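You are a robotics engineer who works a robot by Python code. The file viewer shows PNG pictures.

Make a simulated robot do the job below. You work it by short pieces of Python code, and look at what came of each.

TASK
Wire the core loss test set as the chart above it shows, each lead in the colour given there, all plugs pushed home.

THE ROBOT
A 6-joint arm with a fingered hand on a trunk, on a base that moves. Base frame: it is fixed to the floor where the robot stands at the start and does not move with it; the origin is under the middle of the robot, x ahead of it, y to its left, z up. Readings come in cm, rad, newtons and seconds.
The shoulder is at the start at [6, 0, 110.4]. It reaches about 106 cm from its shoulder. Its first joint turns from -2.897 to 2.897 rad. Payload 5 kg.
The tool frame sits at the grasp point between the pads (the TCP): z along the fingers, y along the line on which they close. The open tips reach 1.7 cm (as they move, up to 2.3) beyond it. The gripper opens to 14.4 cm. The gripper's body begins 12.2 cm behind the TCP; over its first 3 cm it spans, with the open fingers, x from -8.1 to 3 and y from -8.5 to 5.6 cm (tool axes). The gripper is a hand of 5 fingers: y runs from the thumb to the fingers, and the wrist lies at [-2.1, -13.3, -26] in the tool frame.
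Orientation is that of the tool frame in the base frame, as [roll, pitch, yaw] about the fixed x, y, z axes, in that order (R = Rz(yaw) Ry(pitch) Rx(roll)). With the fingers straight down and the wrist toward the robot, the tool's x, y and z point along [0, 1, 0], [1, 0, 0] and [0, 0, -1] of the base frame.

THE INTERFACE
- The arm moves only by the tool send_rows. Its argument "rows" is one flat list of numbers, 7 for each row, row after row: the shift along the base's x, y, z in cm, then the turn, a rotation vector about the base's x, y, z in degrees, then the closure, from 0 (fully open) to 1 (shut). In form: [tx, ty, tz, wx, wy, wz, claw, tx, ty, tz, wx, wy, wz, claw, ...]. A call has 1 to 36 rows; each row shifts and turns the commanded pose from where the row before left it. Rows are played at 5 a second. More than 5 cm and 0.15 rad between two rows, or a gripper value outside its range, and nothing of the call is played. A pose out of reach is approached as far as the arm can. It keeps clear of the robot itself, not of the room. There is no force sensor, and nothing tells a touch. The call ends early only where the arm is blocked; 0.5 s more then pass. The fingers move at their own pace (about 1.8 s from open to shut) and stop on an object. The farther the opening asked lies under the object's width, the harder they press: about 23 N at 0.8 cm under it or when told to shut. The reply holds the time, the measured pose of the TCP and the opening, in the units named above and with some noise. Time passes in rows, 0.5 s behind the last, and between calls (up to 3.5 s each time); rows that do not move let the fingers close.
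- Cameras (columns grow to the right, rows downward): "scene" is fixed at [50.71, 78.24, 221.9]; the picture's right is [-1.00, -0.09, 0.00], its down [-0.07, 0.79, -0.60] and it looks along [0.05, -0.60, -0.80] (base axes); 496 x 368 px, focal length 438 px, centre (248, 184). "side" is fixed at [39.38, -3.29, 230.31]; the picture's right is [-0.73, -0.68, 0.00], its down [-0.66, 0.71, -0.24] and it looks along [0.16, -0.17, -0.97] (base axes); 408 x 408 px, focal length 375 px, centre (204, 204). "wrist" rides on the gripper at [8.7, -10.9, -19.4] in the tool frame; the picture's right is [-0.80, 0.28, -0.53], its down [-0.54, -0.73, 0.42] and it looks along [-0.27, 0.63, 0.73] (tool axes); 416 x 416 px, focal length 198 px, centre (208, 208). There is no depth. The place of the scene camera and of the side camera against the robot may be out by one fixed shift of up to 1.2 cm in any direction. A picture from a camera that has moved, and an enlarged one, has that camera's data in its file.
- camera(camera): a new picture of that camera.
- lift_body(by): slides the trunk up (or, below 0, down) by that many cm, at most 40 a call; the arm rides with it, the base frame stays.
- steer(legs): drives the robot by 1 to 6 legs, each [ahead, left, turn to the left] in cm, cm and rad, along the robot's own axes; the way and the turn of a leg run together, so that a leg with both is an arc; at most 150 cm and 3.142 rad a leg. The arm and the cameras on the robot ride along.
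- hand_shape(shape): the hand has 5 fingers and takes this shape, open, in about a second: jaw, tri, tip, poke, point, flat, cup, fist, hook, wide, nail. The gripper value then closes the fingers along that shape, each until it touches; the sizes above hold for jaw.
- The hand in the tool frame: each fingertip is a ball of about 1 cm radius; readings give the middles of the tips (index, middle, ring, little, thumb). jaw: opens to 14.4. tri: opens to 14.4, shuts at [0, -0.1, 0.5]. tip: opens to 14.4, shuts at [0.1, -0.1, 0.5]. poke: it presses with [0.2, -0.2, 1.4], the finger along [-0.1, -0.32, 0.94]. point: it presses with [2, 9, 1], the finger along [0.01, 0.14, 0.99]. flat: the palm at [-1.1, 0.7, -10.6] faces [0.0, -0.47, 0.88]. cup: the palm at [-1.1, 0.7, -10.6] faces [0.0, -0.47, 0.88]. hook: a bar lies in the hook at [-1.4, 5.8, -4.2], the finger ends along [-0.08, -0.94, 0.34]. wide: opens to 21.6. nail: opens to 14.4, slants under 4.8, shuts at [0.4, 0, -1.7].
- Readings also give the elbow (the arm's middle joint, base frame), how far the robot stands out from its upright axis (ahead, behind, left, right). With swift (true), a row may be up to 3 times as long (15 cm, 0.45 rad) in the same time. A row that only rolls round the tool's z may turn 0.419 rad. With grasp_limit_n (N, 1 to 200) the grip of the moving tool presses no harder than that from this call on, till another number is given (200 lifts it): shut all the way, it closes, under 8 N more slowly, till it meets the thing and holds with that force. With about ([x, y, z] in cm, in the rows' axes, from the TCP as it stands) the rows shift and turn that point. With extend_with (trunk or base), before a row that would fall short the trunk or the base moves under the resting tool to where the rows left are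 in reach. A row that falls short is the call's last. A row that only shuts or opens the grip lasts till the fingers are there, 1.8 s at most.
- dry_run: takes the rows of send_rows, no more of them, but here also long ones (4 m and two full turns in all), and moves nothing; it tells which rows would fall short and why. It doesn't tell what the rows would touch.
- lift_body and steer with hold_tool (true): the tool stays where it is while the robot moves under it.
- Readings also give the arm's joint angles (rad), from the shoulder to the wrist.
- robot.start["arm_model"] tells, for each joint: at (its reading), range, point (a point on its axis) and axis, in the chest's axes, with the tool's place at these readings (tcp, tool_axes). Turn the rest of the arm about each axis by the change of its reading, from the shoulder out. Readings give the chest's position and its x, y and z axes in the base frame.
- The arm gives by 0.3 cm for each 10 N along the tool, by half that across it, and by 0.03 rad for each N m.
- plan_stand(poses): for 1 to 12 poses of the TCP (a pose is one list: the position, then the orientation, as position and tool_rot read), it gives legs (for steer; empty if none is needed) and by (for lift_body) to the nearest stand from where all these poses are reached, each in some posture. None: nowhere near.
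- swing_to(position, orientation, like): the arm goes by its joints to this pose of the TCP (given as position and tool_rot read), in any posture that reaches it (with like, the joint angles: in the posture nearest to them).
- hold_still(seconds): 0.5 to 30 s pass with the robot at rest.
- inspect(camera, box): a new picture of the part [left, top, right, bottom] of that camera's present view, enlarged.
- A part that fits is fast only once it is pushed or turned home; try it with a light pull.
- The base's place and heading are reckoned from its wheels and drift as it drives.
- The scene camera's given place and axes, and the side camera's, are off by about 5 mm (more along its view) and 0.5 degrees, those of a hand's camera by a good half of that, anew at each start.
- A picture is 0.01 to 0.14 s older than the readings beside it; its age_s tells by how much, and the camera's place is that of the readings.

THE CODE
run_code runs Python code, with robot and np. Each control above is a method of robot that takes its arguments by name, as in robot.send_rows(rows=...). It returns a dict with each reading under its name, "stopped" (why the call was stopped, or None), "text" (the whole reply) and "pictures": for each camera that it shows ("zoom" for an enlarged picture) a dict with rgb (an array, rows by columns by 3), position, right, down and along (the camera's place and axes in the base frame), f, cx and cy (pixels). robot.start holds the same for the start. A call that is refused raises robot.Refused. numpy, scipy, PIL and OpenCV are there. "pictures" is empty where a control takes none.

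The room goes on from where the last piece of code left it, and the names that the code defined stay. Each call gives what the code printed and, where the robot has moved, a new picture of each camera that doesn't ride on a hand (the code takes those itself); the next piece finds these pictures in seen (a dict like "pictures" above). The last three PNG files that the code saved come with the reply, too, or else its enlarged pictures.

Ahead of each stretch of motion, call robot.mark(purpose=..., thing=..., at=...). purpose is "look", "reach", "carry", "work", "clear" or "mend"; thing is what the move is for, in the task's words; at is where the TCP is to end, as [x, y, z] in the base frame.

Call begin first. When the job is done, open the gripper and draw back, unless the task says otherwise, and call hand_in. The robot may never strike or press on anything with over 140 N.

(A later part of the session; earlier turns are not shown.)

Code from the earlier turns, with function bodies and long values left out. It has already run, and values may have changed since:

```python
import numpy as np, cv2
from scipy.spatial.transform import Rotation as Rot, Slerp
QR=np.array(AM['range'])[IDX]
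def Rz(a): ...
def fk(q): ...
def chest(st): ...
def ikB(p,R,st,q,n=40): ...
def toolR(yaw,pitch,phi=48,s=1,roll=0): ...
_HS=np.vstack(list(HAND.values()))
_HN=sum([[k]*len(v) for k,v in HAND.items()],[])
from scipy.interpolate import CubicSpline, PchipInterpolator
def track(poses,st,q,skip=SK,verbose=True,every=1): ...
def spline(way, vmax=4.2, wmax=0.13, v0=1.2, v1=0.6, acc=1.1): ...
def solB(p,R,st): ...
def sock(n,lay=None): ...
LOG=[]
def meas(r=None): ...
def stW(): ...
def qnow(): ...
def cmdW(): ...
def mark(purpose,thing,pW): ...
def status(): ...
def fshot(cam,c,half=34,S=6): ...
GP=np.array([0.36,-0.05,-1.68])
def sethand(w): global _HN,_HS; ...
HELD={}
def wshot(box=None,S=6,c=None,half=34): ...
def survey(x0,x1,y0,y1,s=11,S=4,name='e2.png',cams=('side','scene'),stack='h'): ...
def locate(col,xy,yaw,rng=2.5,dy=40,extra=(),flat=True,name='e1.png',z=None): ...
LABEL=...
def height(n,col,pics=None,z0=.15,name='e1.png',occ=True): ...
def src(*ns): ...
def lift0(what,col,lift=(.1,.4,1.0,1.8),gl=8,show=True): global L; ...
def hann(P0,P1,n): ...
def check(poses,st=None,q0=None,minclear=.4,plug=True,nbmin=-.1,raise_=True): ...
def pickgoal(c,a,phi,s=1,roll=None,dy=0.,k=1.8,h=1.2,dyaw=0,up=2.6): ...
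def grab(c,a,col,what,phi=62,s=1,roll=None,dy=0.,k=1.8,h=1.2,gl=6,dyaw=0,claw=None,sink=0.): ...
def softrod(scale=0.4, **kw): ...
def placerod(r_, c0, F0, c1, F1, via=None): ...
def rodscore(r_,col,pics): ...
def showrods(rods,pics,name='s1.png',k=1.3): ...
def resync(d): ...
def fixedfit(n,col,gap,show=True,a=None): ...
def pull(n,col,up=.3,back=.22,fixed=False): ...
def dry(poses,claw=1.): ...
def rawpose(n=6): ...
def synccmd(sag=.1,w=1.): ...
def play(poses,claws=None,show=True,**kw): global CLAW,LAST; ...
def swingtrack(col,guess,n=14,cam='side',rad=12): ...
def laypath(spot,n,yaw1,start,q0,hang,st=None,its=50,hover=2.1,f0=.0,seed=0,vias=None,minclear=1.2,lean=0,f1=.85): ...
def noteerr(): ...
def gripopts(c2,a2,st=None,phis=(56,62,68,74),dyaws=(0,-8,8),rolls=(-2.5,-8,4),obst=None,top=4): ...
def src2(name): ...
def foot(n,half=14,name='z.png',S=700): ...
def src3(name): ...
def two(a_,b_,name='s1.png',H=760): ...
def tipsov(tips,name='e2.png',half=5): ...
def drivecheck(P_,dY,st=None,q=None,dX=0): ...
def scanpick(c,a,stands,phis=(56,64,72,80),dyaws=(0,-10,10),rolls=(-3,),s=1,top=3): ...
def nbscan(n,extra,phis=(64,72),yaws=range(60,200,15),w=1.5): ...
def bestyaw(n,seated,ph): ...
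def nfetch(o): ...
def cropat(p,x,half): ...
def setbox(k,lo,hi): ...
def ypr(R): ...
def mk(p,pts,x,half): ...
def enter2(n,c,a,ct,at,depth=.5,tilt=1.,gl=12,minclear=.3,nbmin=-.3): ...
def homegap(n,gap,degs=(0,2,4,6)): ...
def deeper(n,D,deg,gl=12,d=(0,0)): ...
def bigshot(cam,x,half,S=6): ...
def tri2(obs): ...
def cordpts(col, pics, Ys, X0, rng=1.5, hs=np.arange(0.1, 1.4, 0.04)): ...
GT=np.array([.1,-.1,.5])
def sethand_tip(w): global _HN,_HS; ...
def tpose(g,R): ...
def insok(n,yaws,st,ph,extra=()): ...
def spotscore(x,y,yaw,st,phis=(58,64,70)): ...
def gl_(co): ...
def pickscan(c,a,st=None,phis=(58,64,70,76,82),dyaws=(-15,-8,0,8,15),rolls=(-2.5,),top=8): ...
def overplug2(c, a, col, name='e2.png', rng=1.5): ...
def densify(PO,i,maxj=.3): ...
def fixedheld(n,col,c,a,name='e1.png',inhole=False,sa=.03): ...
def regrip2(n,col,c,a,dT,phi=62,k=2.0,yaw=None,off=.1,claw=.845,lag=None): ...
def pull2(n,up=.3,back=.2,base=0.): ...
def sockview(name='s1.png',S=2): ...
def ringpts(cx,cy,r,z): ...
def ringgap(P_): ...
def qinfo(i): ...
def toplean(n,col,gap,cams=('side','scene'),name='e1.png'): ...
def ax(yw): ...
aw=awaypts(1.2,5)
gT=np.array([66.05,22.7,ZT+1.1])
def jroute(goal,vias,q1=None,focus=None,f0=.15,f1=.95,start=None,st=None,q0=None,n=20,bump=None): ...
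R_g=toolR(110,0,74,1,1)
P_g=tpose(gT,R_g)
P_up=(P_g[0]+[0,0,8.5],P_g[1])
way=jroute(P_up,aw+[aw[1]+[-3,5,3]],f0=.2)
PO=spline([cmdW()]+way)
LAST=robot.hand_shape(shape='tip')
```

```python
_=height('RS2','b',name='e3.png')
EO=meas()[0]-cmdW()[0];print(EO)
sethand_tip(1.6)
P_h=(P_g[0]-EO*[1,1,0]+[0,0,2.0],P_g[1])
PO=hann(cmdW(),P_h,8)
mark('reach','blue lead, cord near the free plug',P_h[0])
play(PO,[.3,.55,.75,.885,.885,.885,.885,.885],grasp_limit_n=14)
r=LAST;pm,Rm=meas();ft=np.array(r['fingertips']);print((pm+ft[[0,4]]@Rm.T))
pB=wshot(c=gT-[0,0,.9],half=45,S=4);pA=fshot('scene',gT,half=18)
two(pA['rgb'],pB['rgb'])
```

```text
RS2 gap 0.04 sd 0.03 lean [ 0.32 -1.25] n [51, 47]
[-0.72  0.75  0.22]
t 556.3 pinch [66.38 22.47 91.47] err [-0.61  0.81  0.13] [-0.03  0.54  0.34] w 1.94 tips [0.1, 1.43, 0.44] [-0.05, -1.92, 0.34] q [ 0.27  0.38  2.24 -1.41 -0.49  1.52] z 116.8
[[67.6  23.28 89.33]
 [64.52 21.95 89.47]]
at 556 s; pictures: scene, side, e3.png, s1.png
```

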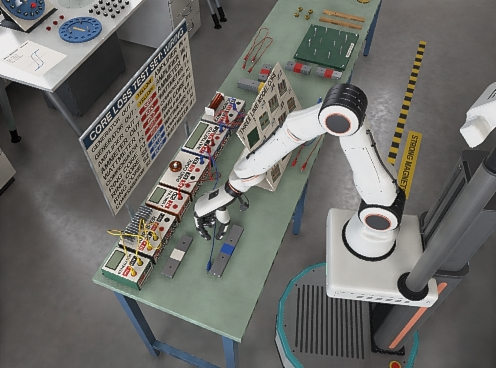

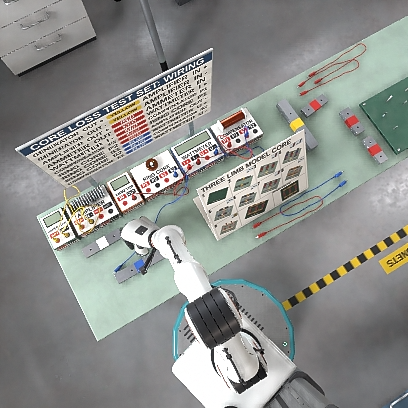

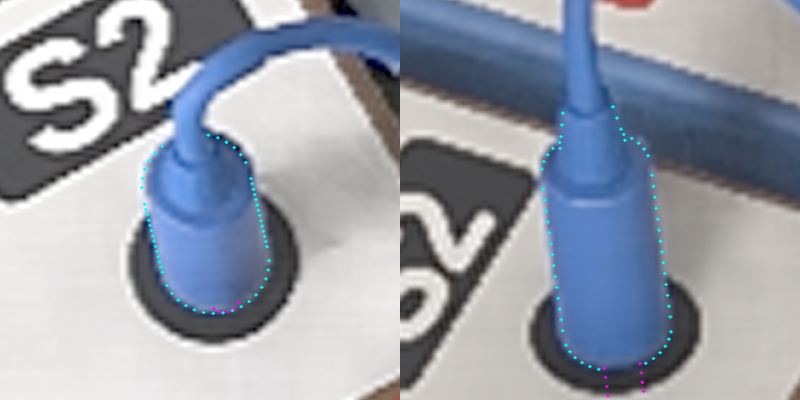

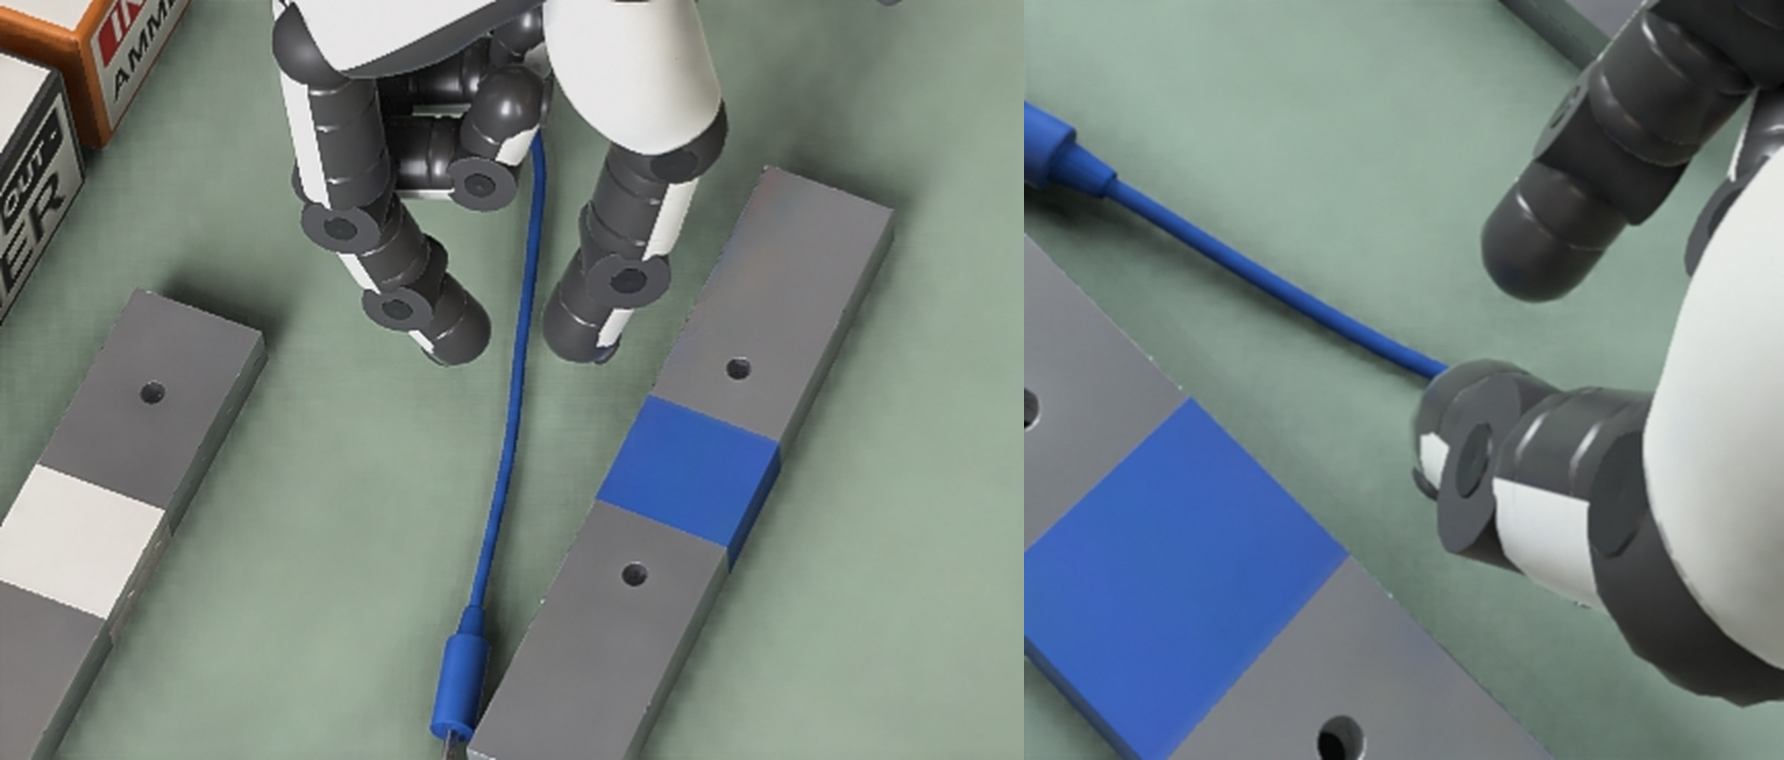

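```python
p0_,R0_=cmdW();P_d=(p0_+0.22*R0_[:,1]*[1,1,0]+[0,0,-2.17],R0_)
mark('reach','blue lead, cord near the free plug',P_d[0])
play(hann(cmdW(),P_d,4)+[P_d],[.885]*4+[1.0],grasp_limit_n=14)
r=LAST;pm,Rm=meas();ft=np.array(r['fingertips']);print((pm+ft[[0,4]]@Rm.T))
pB=wshot(c=gT-[0,0,.9],half=45,S=4);pA=fshot('scene',gT,half=18)
two(pA['rgb'],pB['rgb'])
```

```text
t 558.6 pinch [66.54 22.52 89.54] err [-0.66  0.79  0.37] [-0.13  0.5   0.34] w 0.0 tips [0.22, 0.7, 0.66] [-0.03, -0.87, 0.42] q [ 0.27  0.44  2.22 -1.32 -0.5   1.41] z 116.79
[[67.01 23.24 87.24]
 [65.65 22.41 87.44]]
at 559 s; pictures: scene, side, s1.png
```

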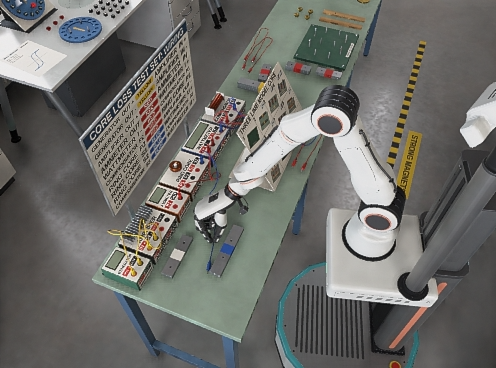

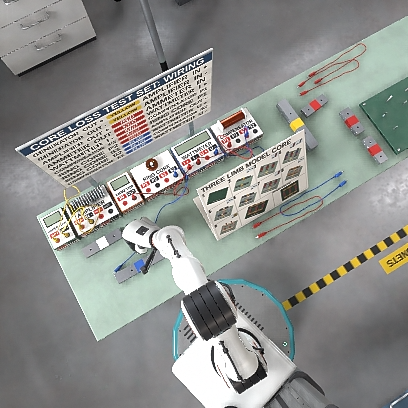

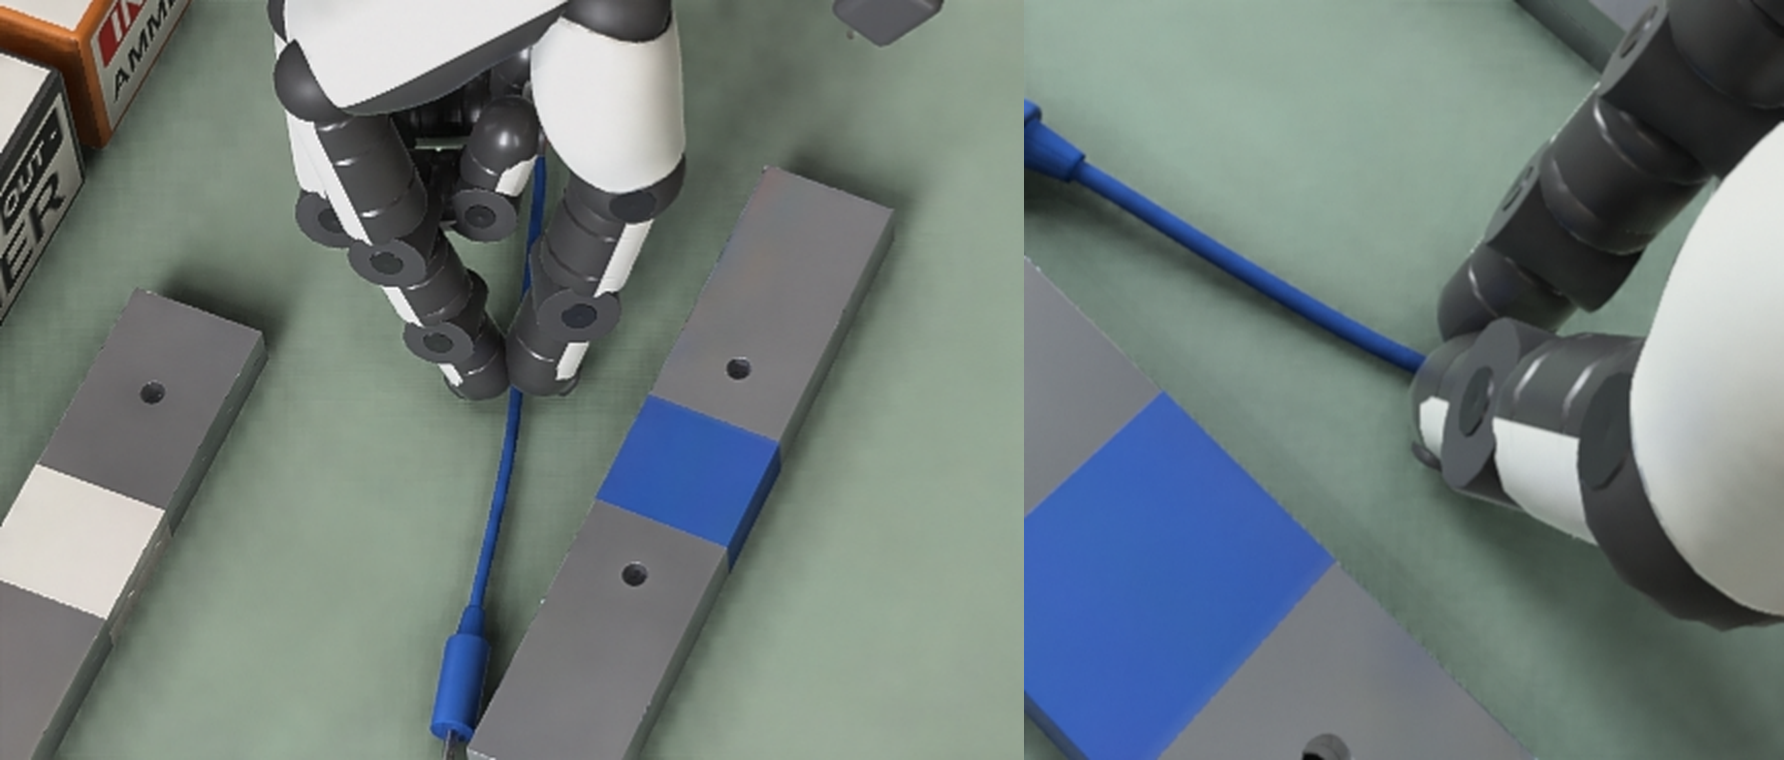

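```python
p0_,R0_=cmdW()
mark('carry','blue lead, cord near the free plug',p0_+[0,0,2])
play([(p0_+[.02*k,-.05*k,z],R0_) for k,z in enumerate((.15,.5,1.1,1.8))],1.0,grasp_limit_n=14)
r=LAST;pm,Rm=meas();ft=np.array(r['fingertips']);print((pm+ft[[0,4]]@Rm.T))
pB=wshot(c=gT+[0,0,.9],half=55,S=4);pA=fshot('scene',gT,half=18)
two(pA['rgb'],pB['rgb'])
```

```text
t 559.9 pinch [66.56 22.27 91.16] err [-0.69  0.68  0.19] [-0.13  0.5   0.34] w 0.0 tips [0.3, 0.59, 0.55] [0.01, -1.05, 0.41] q [ 0.27  0.4   2.23 -1.4  -0.49  1.5 ] z 116.8
[[66.92 22.99 88.99]
 [65.49 22.13 89.09]]
at 560 s; pictures: scene, side, s1.png
```

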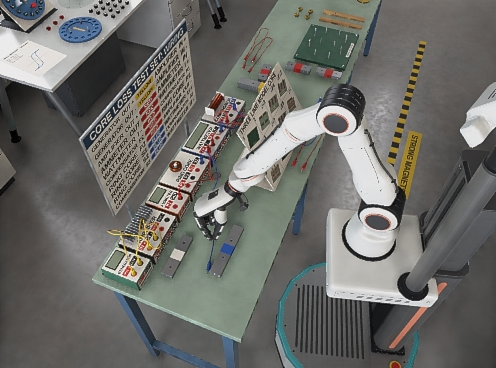

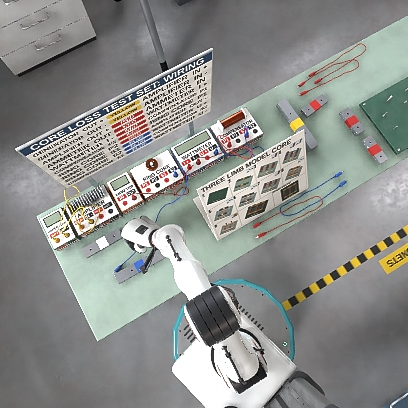

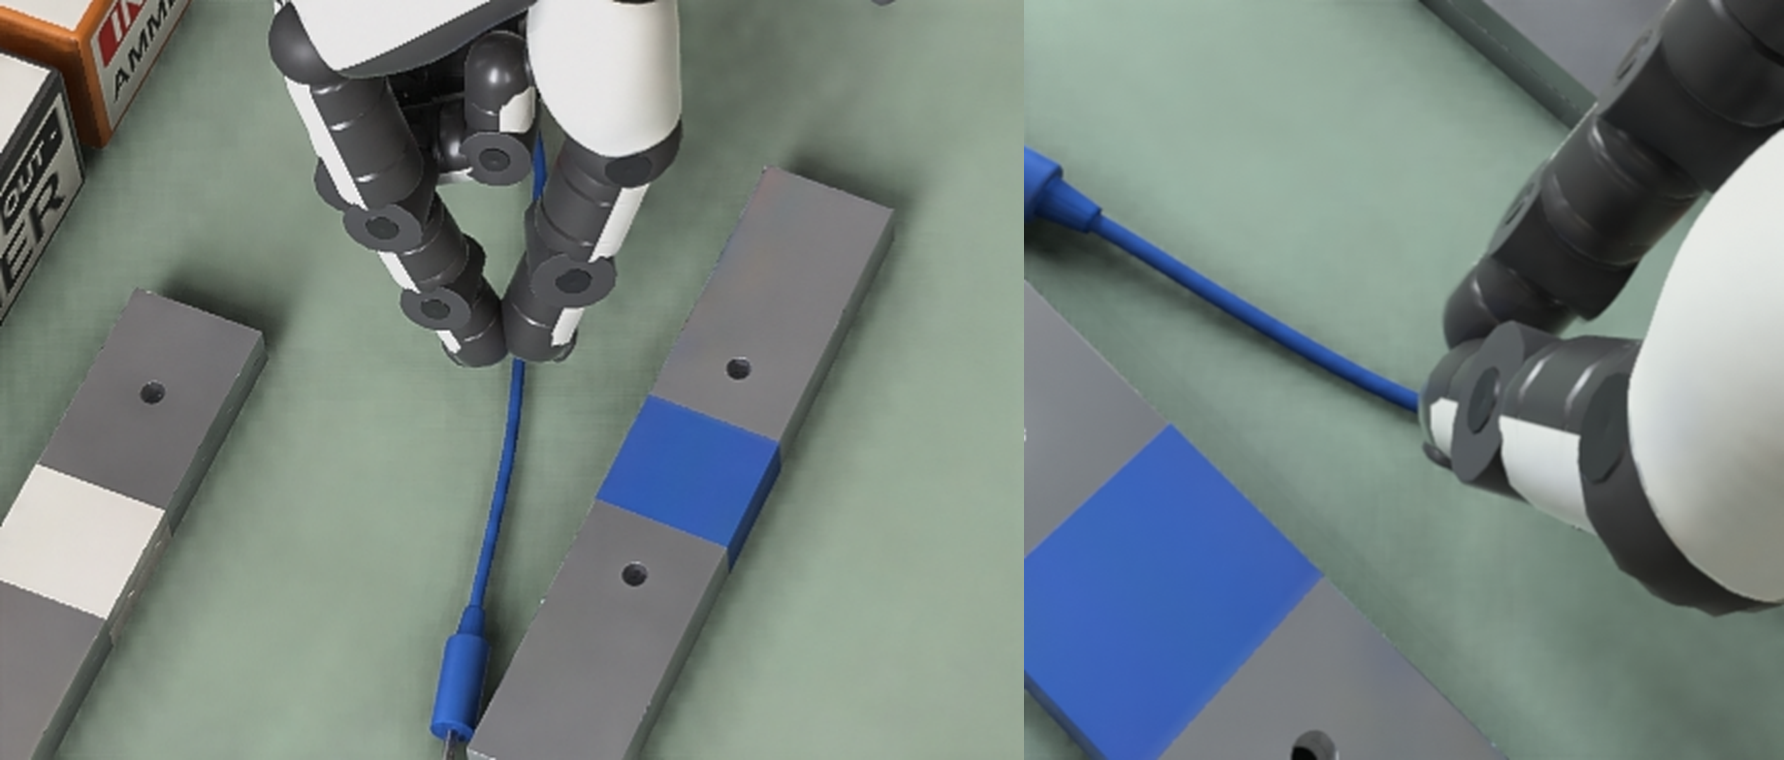

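```python
sethand(2.2)
for (x,y,yw) in [(64,38,104),(65,38,104),(64,39.5,104),(65,39.5,104),(63,39.5,106),(64,41,104),(65.5,39.5,95),(63,38,106),(65,37,100),(62.5,40,110)]:
    print((x,y,yw),round(spotscore(x,y,yw,stW()),2))
_=pickscan(np.array([64.5,39.5,86.69]),ax(103),rolls=(-5,-2.5,2),phis=(58,64,70,76),top=5)
sethand_tip(.3)
```

```text
(64, 38, 104) -0.37
(65, 38, 104) -0.37
(64, 39.5, 104) 0.89
(65, 39.5, 104) 0.89
(63, 39.5, 106) 0.75
(64, 41, 104) 2.16
(65.5, 39.5, 95) 1.57
(63, 38, 106) -0.51
(65, 37, 100) -0.85
(62.5, 40, 110) 0.92
(1.3, 64, -8, 2, '1.6 thumb-bl', 'inst 7.9 nb 10.2 lim 0.31 man 5')
(1.18, 70, -8, -2.5, '1.6 thumb-bl', 'inst 8.2 nb 10.4 lim 0.28 man 6')
(1.18, 70, -8, 2, '1.8 index-wh', 'inst 7.9 nb 10.2 lim 0.33 man 4')
(1.16, 64, -15, -5, '1.6 curl-bl', 'inst 8.4 nb 10.5 lim 0.23 man 8')
(1.16, 64, -15, -2.5, '1.7 curl-bl', 'inst 8.3 nb 10.3 lim 0.25 man 7')
at 560 s; pictures: none, as the robot has not moved
```

```python
pd,Rd_=P_d;pd=pd+[0.03,0,-.05];g0=pd+Rd_@GT
R1_=Rz(np.radians(-4))@Rd_;P_e=tpose(g0+[1.2,7.1,0],R1_);P_m=tpose(g0+[.7,2.2,0],Rz(np.radians(-2))@Rd_)
PO=hann(cmdW(),(pd,Rd_),4);PO2=spline([(pd,Rd_),P_m,P_e],vmax=1.1,v0=.3,v1=.3,acc=.3)
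i=track([(p_+EO*[1,1,0],r_) for p_,r_ in PO2],stW(),qnow())
mark('carry','blue lead, cord near the free plug',P_e[0])
play(PO+PO2,1.0,grasp_limit_n=14)
r=LAST;pm,Rm=meas();ft=np.array(r['fingertips']);print((pm+ft[[0,4]]@Rm.T))
survey(58,84,-14,46,s=12)
```

```text
{'n': 10, 'lim': np.float64(0.33), 'man': np.float64(3.8), 'jump': np.float64(0.04), 'clear': (np.float64(0.8), 'thumb', 'bl', 0), 'q': array([ 0.07,  0.46,  2.2 , -0.99, -0.36,  1.24])}
t 563.8 pinch [67.86 29.77 89.42] err [-0.54  0.95  0.3 ] [-0.09  0.28  0.44] w 0.0 tips [0.18, 0.64, 0.62] [-0.03, -0.77, 0.36] q [ 0.08  0.46  2.19 -1.07 -0.36  1.32] z 116.8
[[68.35 30.39 87.15]
 [67.08 29.73 87.37]]
at 568 s; pictures: scene, side, e2.png
```

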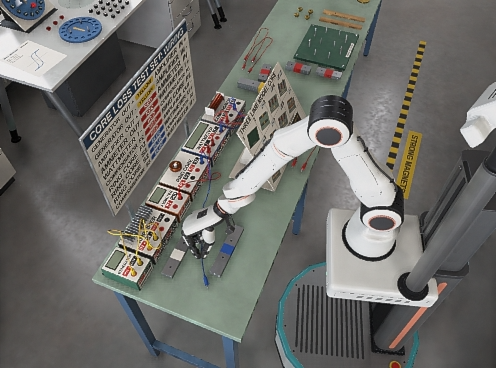

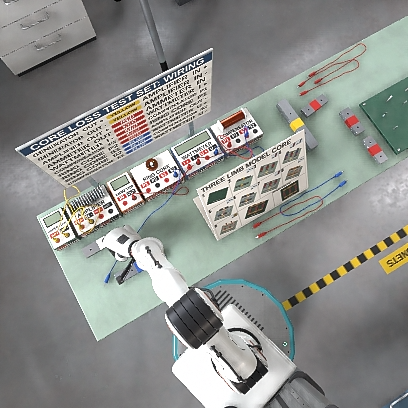

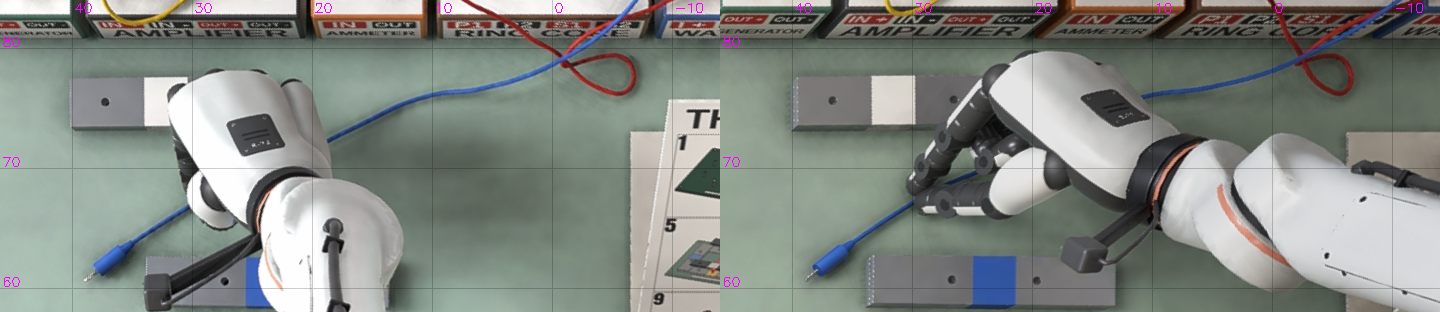

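```python
cB,aB=locate('b',(61.5,38),128)
sethand(2.2)
_=pickscan(cB,aB,rolls=(-2.5,2,6),phis=(58,64,70,76),dyaws=(-21,-15,-8,0),top=5)
sethand_tip(.3)
pA=fshot('side',sock('RS2')+[-3,2,1],half=26);pB=fshot('scene',sock('RS2')+[-3,2,1],half=26)
two(pA['rgb'],pB['rgb'])
```

```text
plug c [61.43 37.86 86.68] yaw 129.1 pitch -0.1 n [77, 74] inl 151 tip sd [0.01 0.01 0.03] ang sd [0.26 0.49]
(-0.39, 64, -21, 6, '0.1 thumb-bl', 'inst 10.0 nb 12.4 lim 0.35 man 5')
(-0.42, 70, -21, 6, '0.2 thumb-bl', 'inst 10.1 nb 12.5 lim 0.35 man 4')
(-0.45, 76, -21, 6, '0.3 thumb-bl', 'inst 10.2 nb 12.7 lim 0.35 man 2')
(-0.48, 64, 0, 6, '-0.4 thumb-bl', 'inst 8.7 nb 10.7 lim 0.53 man 7')
(-0.49, 64, -15, 6, '-0.1 thumb-bl', 'inst 10.2 nb 12.6 lim 0.40 man 5')
at 574 s; pictures: e1.png, s1.png
```

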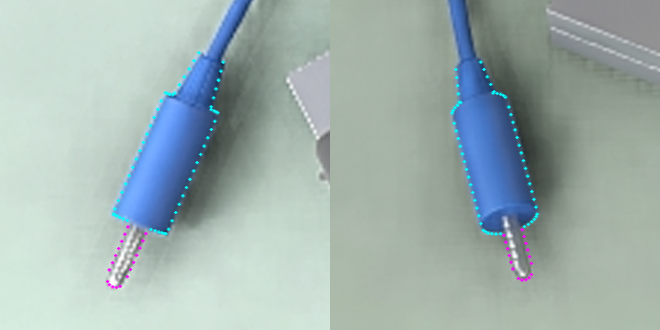

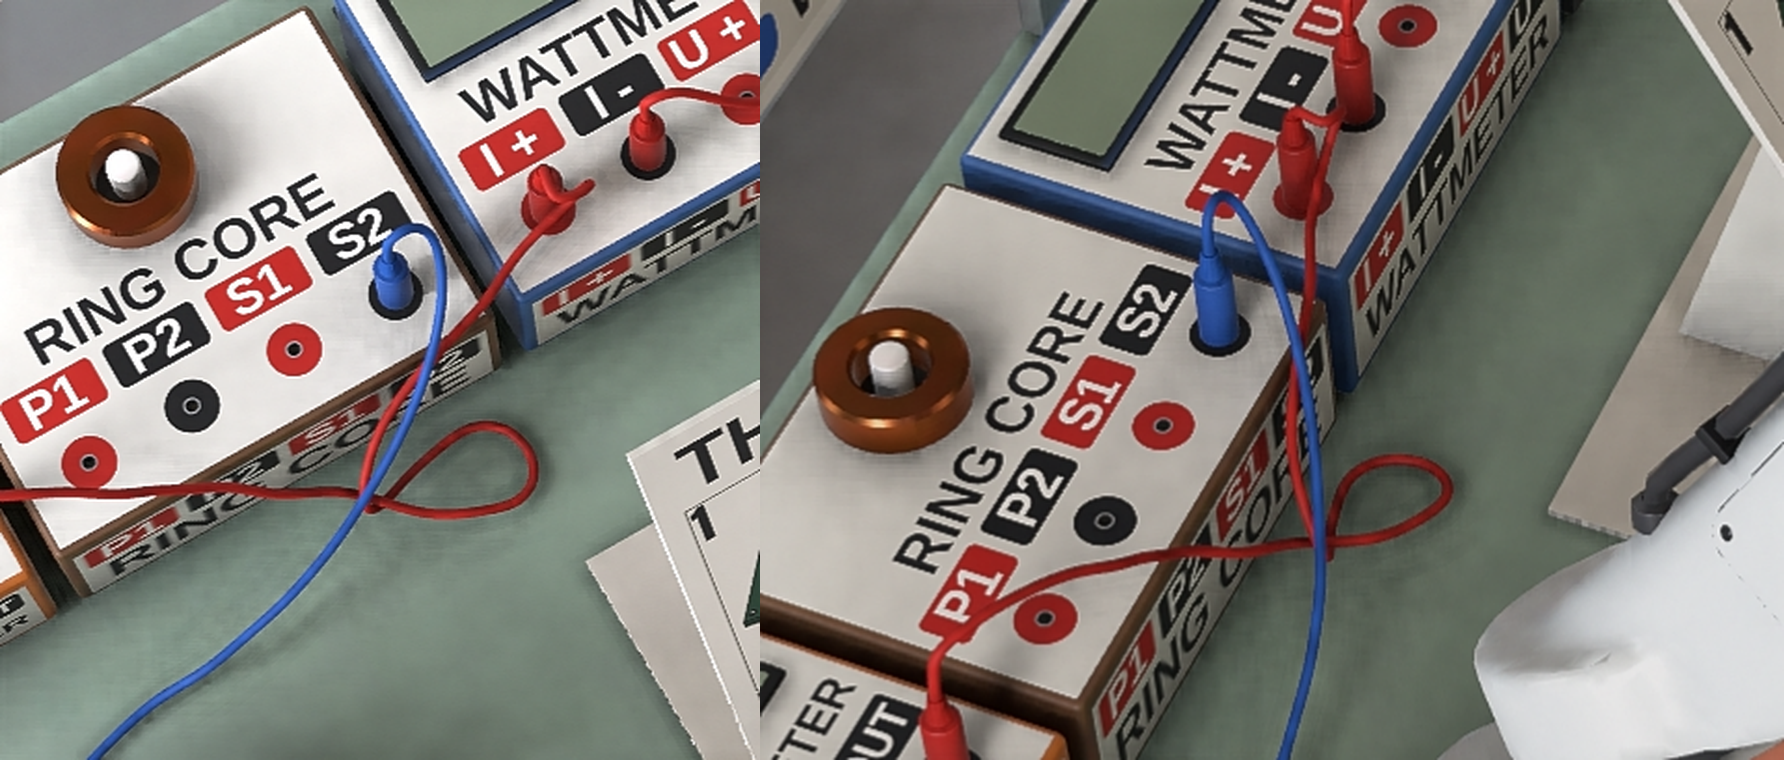

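```python
sethand(2.2)
for (x,y,yw) in [(58.5,40.7,138),(59.5,39.7,136),(60,40.5,130),(60.5,39,134)]:
    print((x,y,yw),round(spotscore(x,y,yw,stW()),2))
sethand_tip(.3)
p0_,R0_=cmdW();g0=p0_+R0_@GT
P_e=tpose(g0+[-1.7,3.9,0],Rz(np.radians(3))@R0_)
PO2=spline([cmdW(),P_e],vmax=1.1,v0=.3,v1=.3,acc=.3)
i=track([(p_+EO*[1,1,0],r_) for p_,r_ in PO2],stW(),qnow())
if i['clear'][0]>.3:
    mark('carry','blue lead, cord near the free plug',P_e[0])
    play(PO2,1.0,grasp_limit_n=14)
    survey(52,84,-14,46,s=12)
```

```text
(58.5, 40.7, 138) 0.82
(59.5, 39.7, 136) -0.23
(60, 40.5, 130) 0.49
(60.5, 39, 134) -0.87
{'n': 7, 'lim': np.float64(0.36), 'man': np.float64(3.7), 'jump': np.float64(0.02), 'clear': (np.float64(0.3), 'thumb', 'bl', 6), 'q': array([-0.01,  0.46,  2.21, -0.93, -0.35,  1.21])}
at 574 s; pictures: none, as the robot has not moved
```

```python
P_e=tpose(g0+[-.8,2.6,0],Rz(np.radians(1))@R0_)
PO2=spline([cmdW(),P_e],vmax=1.0,v0=.3,v1=.3,acc=.3)
P_u=(P_e[0]+[-1.0,2.0,7.5],P_e[1])
PO3=spline([P_e,(P_e[0]+[0,0,1.5],P_e[1]),P_u],vmax=3,v0=.4,v1=.6)
i=track([(p_+EO*[1,1,0],r_) for p_,r_ in PO2+PO3],stW(),qnow())
mark('carry','blue lead, cord near the free plug',P_e[0])
play(PO2,1.0,grasp_limit_n=14,show=False)
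mark('clear','blue lead, cord near the free plug',P_u[0])
play(PO3,list(np.linspace(1,.7,len(PO3))),grasp_limit_n=14)
survey(52,84,-14,46,s=12)
cB,aB=locate('b',(60.2,39.8),132)
```

```text
{'n': 11, 'lim': np.float64(0.35), 'man': np.float64(2.6), 'jump': np.float64(0.16), 'clear': (np.float64(0.9), 'thumb', 'bl', 4), 'q': array([-0.04,  0.27,  2.22, -1.51, -0.25,  1.81])}
t 578.0 pinch [66.   34.48 96.98] err [-0.61  1.06  0.36] [-0.06  0.35  0.37] w 4.33 tips [-0.01, 3.17, 0.48] [0.03, -3.35, 0.45] q [-0.04  0.27  2.21 -1.61 -0.26  1.91] z 116.83
plug c [61.89 38.8  86.68] yaw 109.1 pitch -0.0 n [27, 69] inl 96 tip sd [0.02 0.01 0.03] ang sd [0.34 0.53]
at 578 s; pictures: scene, side, e2.png, e1.png
```

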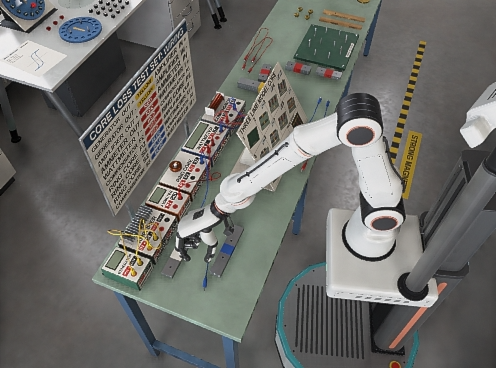

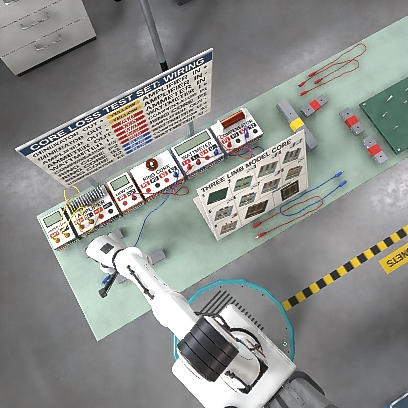

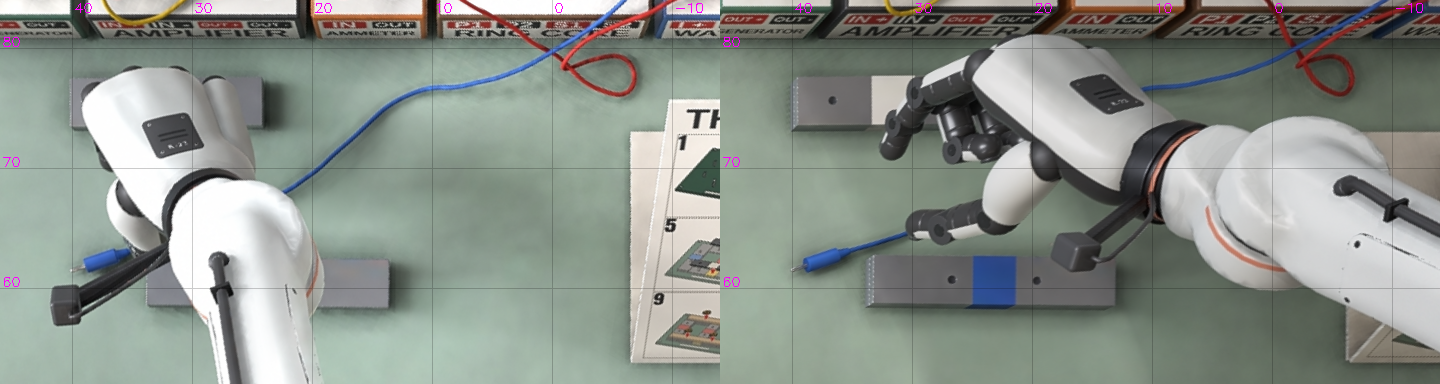

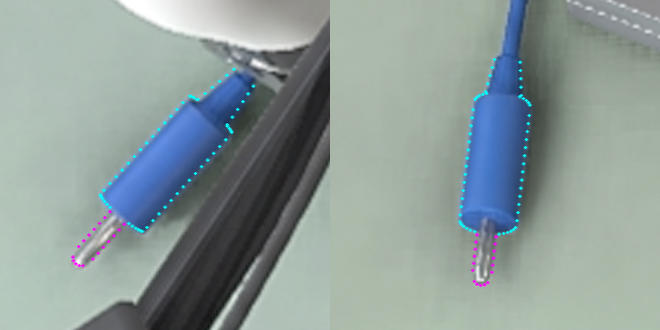

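```python
mark('reach','blue lead, free plug',cmdW()[0])
LAST=robot.hand_shape(shape='nail');LOG.append(LAST);CLAW=0.;status()
sethand(2.2)
cB,aB=locate('b',cB[:2],109)
_=pickscan(cB,aB,rolls=(-2.5,0,2),phis=(58,64,70),dyaws=(-20,-15,-10,-5,0),top=8)
```

```text
t 578.9 pinch [66.   34.48 96.96] err [-0.61  1.06  0.34] [-0.06  0.35  0.37] w 12.97 tips [0.03, 8.04, 0.33] [0.06, -8.1, 0.29] q [-0.04  0.27  2.21 -1.61 -0.26  1.91] z 116.83
plug c [61.88 38.81 86.68] yaw 109.2 pitch 0.1 n [32, 71] inl 103 tip sd [0.02 0.01 0.03] ang sd [0.32 0.53]
(-0.06, 64, 0, -2.5, '-0.0 index-wh', 'inst 7.2 nb 9.4 lim 0.28 man 7')
(-0.14, 58, 0, -2.5, '-0.1 index-wh', 'inst 7.1 nb 9.4 lim 0.30 man 8')
(-0.15, 70, 0, -2.5, '0.0 index-wh', 'inst 7.3 nb 9.5 lim 0.27 man 6')
(-0.3, 64, 0, 0, '-0.3 index-wh', 'inst 7.1 nb 9.3 lim 0.30 man 6')
(-0.33, 64, 0, 2, '-0.3 index-wh', 'inst 7.0 nb 9.3 lim 0.32 man 6')
(-0.36, 64, -5, -2.5, '-0.2 index-wh', 'inst 7.1 nb 9.5 lim 0.24 man 7')
(-0.37, 58, 0, 0, '-0.3 index-wh', 'inst 7.0 nb 9.3 lim 0.32 man 7')
(-0.38, 70, 0, 0, '-0.2 index-wh', 'inst 7.2 nb 9.4 lim 0.29 man 5')
at 581 s; pictures: scene, side, e1.png
```

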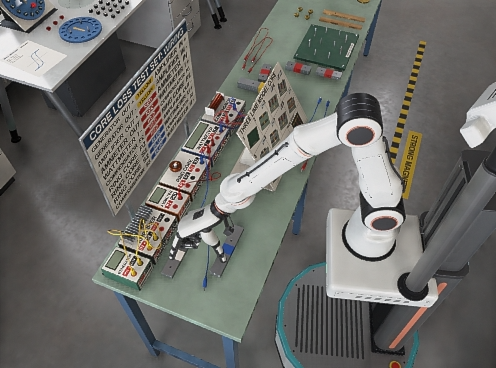

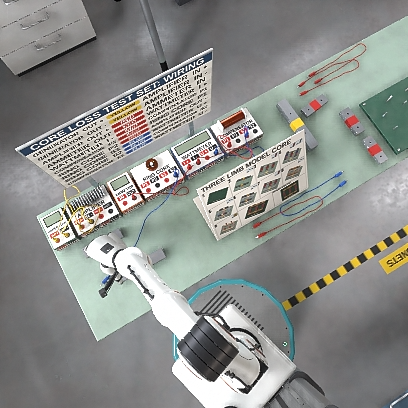

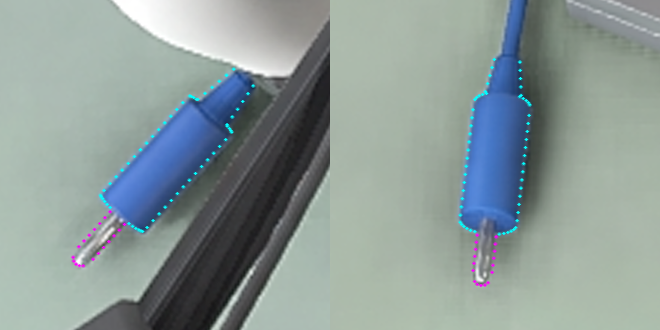

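```python
src('sethand');src('pickpose');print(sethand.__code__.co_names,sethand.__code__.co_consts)
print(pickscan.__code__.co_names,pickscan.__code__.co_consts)
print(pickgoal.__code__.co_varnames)
sethand(2.2);print(np.round(_HS[[i for i,n in enumerate(_HN) if n in('index','thumb')]],2))
```

```text
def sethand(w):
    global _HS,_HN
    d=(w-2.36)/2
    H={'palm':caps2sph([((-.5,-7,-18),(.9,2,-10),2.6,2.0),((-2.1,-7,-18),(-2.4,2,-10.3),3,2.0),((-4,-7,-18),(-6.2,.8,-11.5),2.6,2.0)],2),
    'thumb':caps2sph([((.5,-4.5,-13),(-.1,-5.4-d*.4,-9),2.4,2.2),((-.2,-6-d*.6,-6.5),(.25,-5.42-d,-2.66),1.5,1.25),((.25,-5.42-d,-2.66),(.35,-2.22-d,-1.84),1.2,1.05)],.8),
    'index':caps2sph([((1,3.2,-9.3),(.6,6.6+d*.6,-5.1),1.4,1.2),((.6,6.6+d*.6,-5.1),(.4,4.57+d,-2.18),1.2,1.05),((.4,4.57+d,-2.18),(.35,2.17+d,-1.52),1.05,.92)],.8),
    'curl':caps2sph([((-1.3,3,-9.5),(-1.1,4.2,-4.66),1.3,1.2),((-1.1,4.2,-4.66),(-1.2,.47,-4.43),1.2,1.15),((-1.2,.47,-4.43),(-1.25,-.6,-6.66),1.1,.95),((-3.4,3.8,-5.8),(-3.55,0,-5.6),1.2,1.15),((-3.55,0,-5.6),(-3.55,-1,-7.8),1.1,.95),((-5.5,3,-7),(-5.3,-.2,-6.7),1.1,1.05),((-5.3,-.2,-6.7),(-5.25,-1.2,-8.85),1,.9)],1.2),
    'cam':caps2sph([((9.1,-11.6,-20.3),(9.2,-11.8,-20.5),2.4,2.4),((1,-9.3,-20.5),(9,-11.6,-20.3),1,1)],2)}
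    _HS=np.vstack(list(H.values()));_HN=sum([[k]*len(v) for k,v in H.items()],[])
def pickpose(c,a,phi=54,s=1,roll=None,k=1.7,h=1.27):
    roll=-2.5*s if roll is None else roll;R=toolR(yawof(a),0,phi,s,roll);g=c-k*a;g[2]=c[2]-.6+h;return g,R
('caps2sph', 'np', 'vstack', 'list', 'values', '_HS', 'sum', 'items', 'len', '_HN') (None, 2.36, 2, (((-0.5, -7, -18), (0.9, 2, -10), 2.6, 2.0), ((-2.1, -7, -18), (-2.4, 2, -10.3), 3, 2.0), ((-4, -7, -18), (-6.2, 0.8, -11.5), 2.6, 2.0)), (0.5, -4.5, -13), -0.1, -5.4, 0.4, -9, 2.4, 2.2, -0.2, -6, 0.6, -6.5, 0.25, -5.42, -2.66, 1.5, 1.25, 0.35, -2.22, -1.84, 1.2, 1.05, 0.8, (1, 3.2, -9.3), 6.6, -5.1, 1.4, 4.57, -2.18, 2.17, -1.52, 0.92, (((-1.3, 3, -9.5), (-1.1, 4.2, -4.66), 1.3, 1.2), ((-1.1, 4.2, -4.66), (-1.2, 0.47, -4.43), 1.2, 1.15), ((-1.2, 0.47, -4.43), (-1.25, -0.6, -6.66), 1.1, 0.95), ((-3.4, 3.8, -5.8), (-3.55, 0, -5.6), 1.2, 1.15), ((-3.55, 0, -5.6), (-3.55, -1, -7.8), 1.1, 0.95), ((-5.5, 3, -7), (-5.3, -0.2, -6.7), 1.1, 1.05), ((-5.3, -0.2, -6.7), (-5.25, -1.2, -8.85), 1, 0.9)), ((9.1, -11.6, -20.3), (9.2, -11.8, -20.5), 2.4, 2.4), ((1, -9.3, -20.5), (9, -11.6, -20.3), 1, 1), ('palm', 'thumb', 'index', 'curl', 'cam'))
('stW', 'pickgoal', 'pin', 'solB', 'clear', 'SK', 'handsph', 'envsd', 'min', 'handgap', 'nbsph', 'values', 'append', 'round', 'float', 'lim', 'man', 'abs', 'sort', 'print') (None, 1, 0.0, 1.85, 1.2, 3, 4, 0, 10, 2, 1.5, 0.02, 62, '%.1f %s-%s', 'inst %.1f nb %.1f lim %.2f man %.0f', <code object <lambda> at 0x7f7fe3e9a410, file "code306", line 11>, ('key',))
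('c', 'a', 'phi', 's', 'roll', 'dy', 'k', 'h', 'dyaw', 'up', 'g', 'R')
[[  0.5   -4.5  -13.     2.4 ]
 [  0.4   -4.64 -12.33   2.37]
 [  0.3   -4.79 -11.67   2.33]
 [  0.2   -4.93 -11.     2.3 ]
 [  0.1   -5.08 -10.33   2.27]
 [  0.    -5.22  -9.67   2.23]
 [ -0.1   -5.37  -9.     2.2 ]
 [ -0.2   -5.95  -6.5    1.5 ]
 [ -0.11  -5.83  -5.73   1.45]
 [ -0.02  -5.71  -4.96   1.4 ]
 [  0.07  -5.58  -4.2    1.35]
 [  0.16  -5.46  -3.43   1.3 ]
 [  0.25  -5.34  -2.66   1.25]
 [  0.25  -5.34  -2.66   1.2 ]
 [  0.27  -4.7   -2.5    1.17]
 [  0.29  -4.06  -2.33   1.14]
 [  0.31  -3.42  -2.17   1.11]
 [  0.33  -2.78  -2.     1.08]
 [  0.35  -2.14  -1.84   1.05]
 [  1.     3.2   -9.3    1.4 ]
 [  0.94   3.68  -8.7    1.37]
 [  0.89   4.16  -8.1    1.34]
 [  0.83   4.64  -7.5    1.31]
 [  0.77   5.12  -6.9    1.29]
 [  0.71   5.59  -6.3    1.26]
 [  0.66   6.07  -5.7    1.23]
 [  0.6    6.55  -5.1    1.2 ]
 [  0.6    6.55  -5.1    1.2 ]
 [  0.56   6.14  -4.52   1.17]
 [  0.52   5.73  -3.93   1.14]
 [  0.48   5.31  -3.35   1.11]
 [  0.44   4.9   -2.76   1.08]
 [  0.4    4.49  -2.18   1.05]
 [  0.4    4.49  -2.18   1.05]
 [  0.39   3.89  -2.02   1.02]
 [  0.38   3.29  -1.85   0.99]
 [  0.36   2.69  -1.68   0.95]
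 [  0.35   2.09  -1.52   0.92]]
at 581 s; pictures: none, as the robot has not moved
```

```python
sethand(2.2)
_=pickscan(cB,aB,rolls=(-2.5,0,2),phis=(58,64,70),dyaws=(-20,-15,-10,-5,0),top=8)
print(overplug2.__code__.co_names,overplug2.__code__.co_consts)
```

```text
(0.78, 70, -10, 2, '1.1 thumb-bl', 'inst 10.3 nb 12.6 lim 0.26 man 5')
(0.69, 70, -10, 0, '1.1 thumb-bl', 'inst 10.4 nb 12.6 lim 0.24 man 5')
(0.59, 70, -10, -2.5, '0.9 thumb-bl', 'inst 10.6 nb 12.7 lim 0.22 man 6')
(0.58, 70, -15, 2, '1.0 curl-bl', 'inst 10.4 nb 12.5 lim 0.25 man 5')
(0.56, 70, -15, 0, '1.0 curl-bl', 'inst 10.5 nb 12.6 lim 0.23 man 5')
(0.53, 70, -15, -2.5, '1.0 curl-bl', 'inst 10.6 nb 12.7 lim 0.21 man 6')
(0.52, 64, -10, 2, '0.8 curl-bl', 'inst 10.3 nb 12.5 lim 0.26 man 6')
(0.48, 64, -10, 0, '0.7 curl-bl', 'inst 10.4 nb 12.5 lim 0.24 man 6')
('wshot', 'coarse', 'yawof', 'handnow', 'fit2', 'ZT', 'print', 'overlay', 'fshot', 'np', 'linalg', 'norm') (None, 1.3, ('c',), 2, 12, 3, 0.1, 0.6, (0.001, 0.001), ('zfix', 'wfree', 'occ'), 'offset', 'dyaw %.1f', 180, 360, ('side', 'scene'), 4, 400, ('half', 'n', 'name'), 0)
at 581 s; pictures: none, as the robot has not moved
```

```python
EO=meas()[0]-cmdW()[0]
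cC=cB-EO*[1,1,0]
goal=pickgoal(cC,aB,66,1,-1,0,1.85,1.19,-10,up=2.8)
print(np.round(goal[0]+goal[1]@GP,2),solB(*goal,stW()))
PO=spline([cmdW(),((cmdW()[0]+goal[0])/2+[0,0,1.2],Rot.from_matrix([cmdW()[1],goal[1]]).mean().as_matrix()),goal],vmax=1.6,v0=.6,v1=.4,wmax=.05)
i=check(PO,plug=False)
mark('reach','blue lead, free plug',goal[0])
play(PO,[min(.845,.2*(k+1)) for k in range(len(PO))],grasp_limit_n=6)
c,a=overplug2(cC,aB,'b')
```

```text
Traceback (most recent call last):
  File "code377", line 4, in <module>
    print(np.round(goal[0]+goal[1]@GP,2),solB(*goal,stW()))
                   ~~~~~~~^~~~~~~~~~~
ValueError: setting an array element with a sequence. The requested array has an inhomogeneous shape after 2 dimensions. The detected shape was (2, 3) + inhomogeneous part.
at 581 s; pictures: none, as the robot has not moved
```

```python
print(goal)
```

```text
((array([63.11, 36.36, 88.39]), array([[-0.15,  0.99, -0.05],
       [ 0.9 ,  0.16,  0.4 ],
       [ 0.41,  0.02, -0.91]])), array([63.09, 36.  , 87.27]), array([[-0.15,  0.99, -0.05],
       [ 0.9 ,  0.16,  0.4 ],
       [ 0.41,  0.02, -0.91]]))
at 581 s; pictures: none, as the robot has not moved
```

```python
goal=goal[0]
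PO=spline([cmdW(),((cmdW()[0]+goal[0])/2+[0,0,1.2],Rot.from_matrix([cmdW()[1],goal[1]]).mean().as_matrix()),goal],vmax=1.6,v0=.6,v1=.4,wmax=.05)
sethand(2.2);i=check(PO,plug=False)
mark('reach','blue lead, free plug',goal[0])
play(PO,[min(.845,.2*(k+1)) for k in range(len(PO))],grasp_limit_n=6)
c,a=overplug2(cC,aB,'b')
```

```text
n 7 lim 0.22 man 2.8 jump 0.27 clear 2.2 thumb-bl@6 seated 9.8 plug 9.0
t 583.3 pinch [62.47 36.84 90.16] err [-0.64  0.83  0.09] [-0.25  0.52  0.37] w 3.1 tips [0.28, 2.21, -1.61] [0.34, -2.77, -1.82] q [-0.1   0.4   2.35 -0.41 -0.46  1.03] z 116.83
plug c [62.44 38.39 86.68] yaw 108.2 pitch -0.1 n [61] inl 59 tip sd [0.02 0.01 0.03] ang sd [0.37 0.53]
offset [-0.04  0.64 -0.01] dyaw -1.0
at 583 s; pictures: scene, side, e2.png
```

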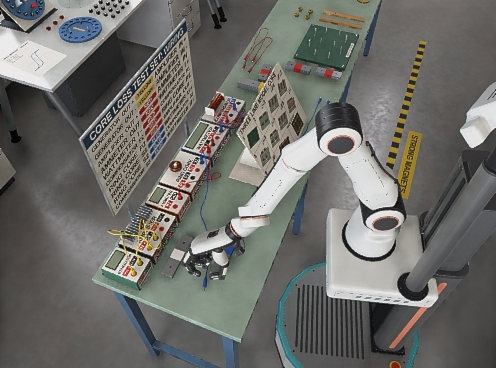

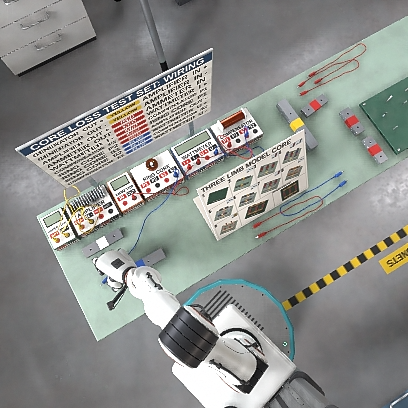

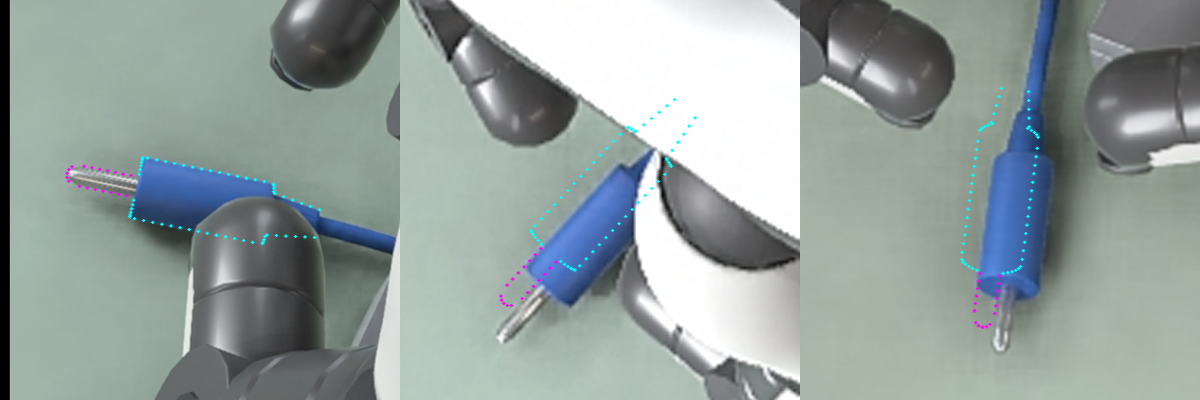

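```python
w_=grab(c,a,'b','blue lead, free plug',phi=66,s=1,roll=-1,dy=0,k=1.85,h=1.19,gl=6,dyaw=-10,claw=.845)
print(w_)
lift0('blue lead, free plug','b')
print(HELD)
```

```text
clear (np.float64(0.5), 'thumb', 'bl', 2) lim 0.23
t 586.4 pinch [62.4  37.45 87.61] err [-0.63  0.82  0.34] [-0.06  0.07  0.47] w 0.55 tips [0.48, 1.24, -1.56] [0.43, -1.45, -1.83] q [-0.12  0.48  2.33 -0.26 -0.53  0.94] z 116.83
0.55
t 587.7 pinch [62.42 37.53 89.29] err [-0.61  0.9   0.22] [-0.03  0.24  0.48] w 0.43 tips [0.48, 1.24, -1.56] [0.43, -1.45, -1.83] q [-0.12  0.43  2.34 -0.31 -0.48  0.97] z 116.82
plug c [62.14 38.87 88.55] yaw 99.8 pitch 0.9 n [47, 50, 57] inl 144 tip sd [0.02 0.01 0.06] ang sd [0.46 0.98]
in hand: front [ 1.79 -0.34 -0.52] phi 65.1 side -1.6 grip at -1.80 offset [-0.2  -0.24  0.41]
{'ct': array([ 1.79, -0.34, -0.52]), 'at': array([ 0.91, -0.03,  0.42]), 's': 1, 'F': array([[ 0.91, -0.03,  0.42],
       [-0.03, -1.  ,  0.  ],
       [ 0.42, -0.01, -0.91]])}
at 588 s; pictures: scene, side, e1.png
```

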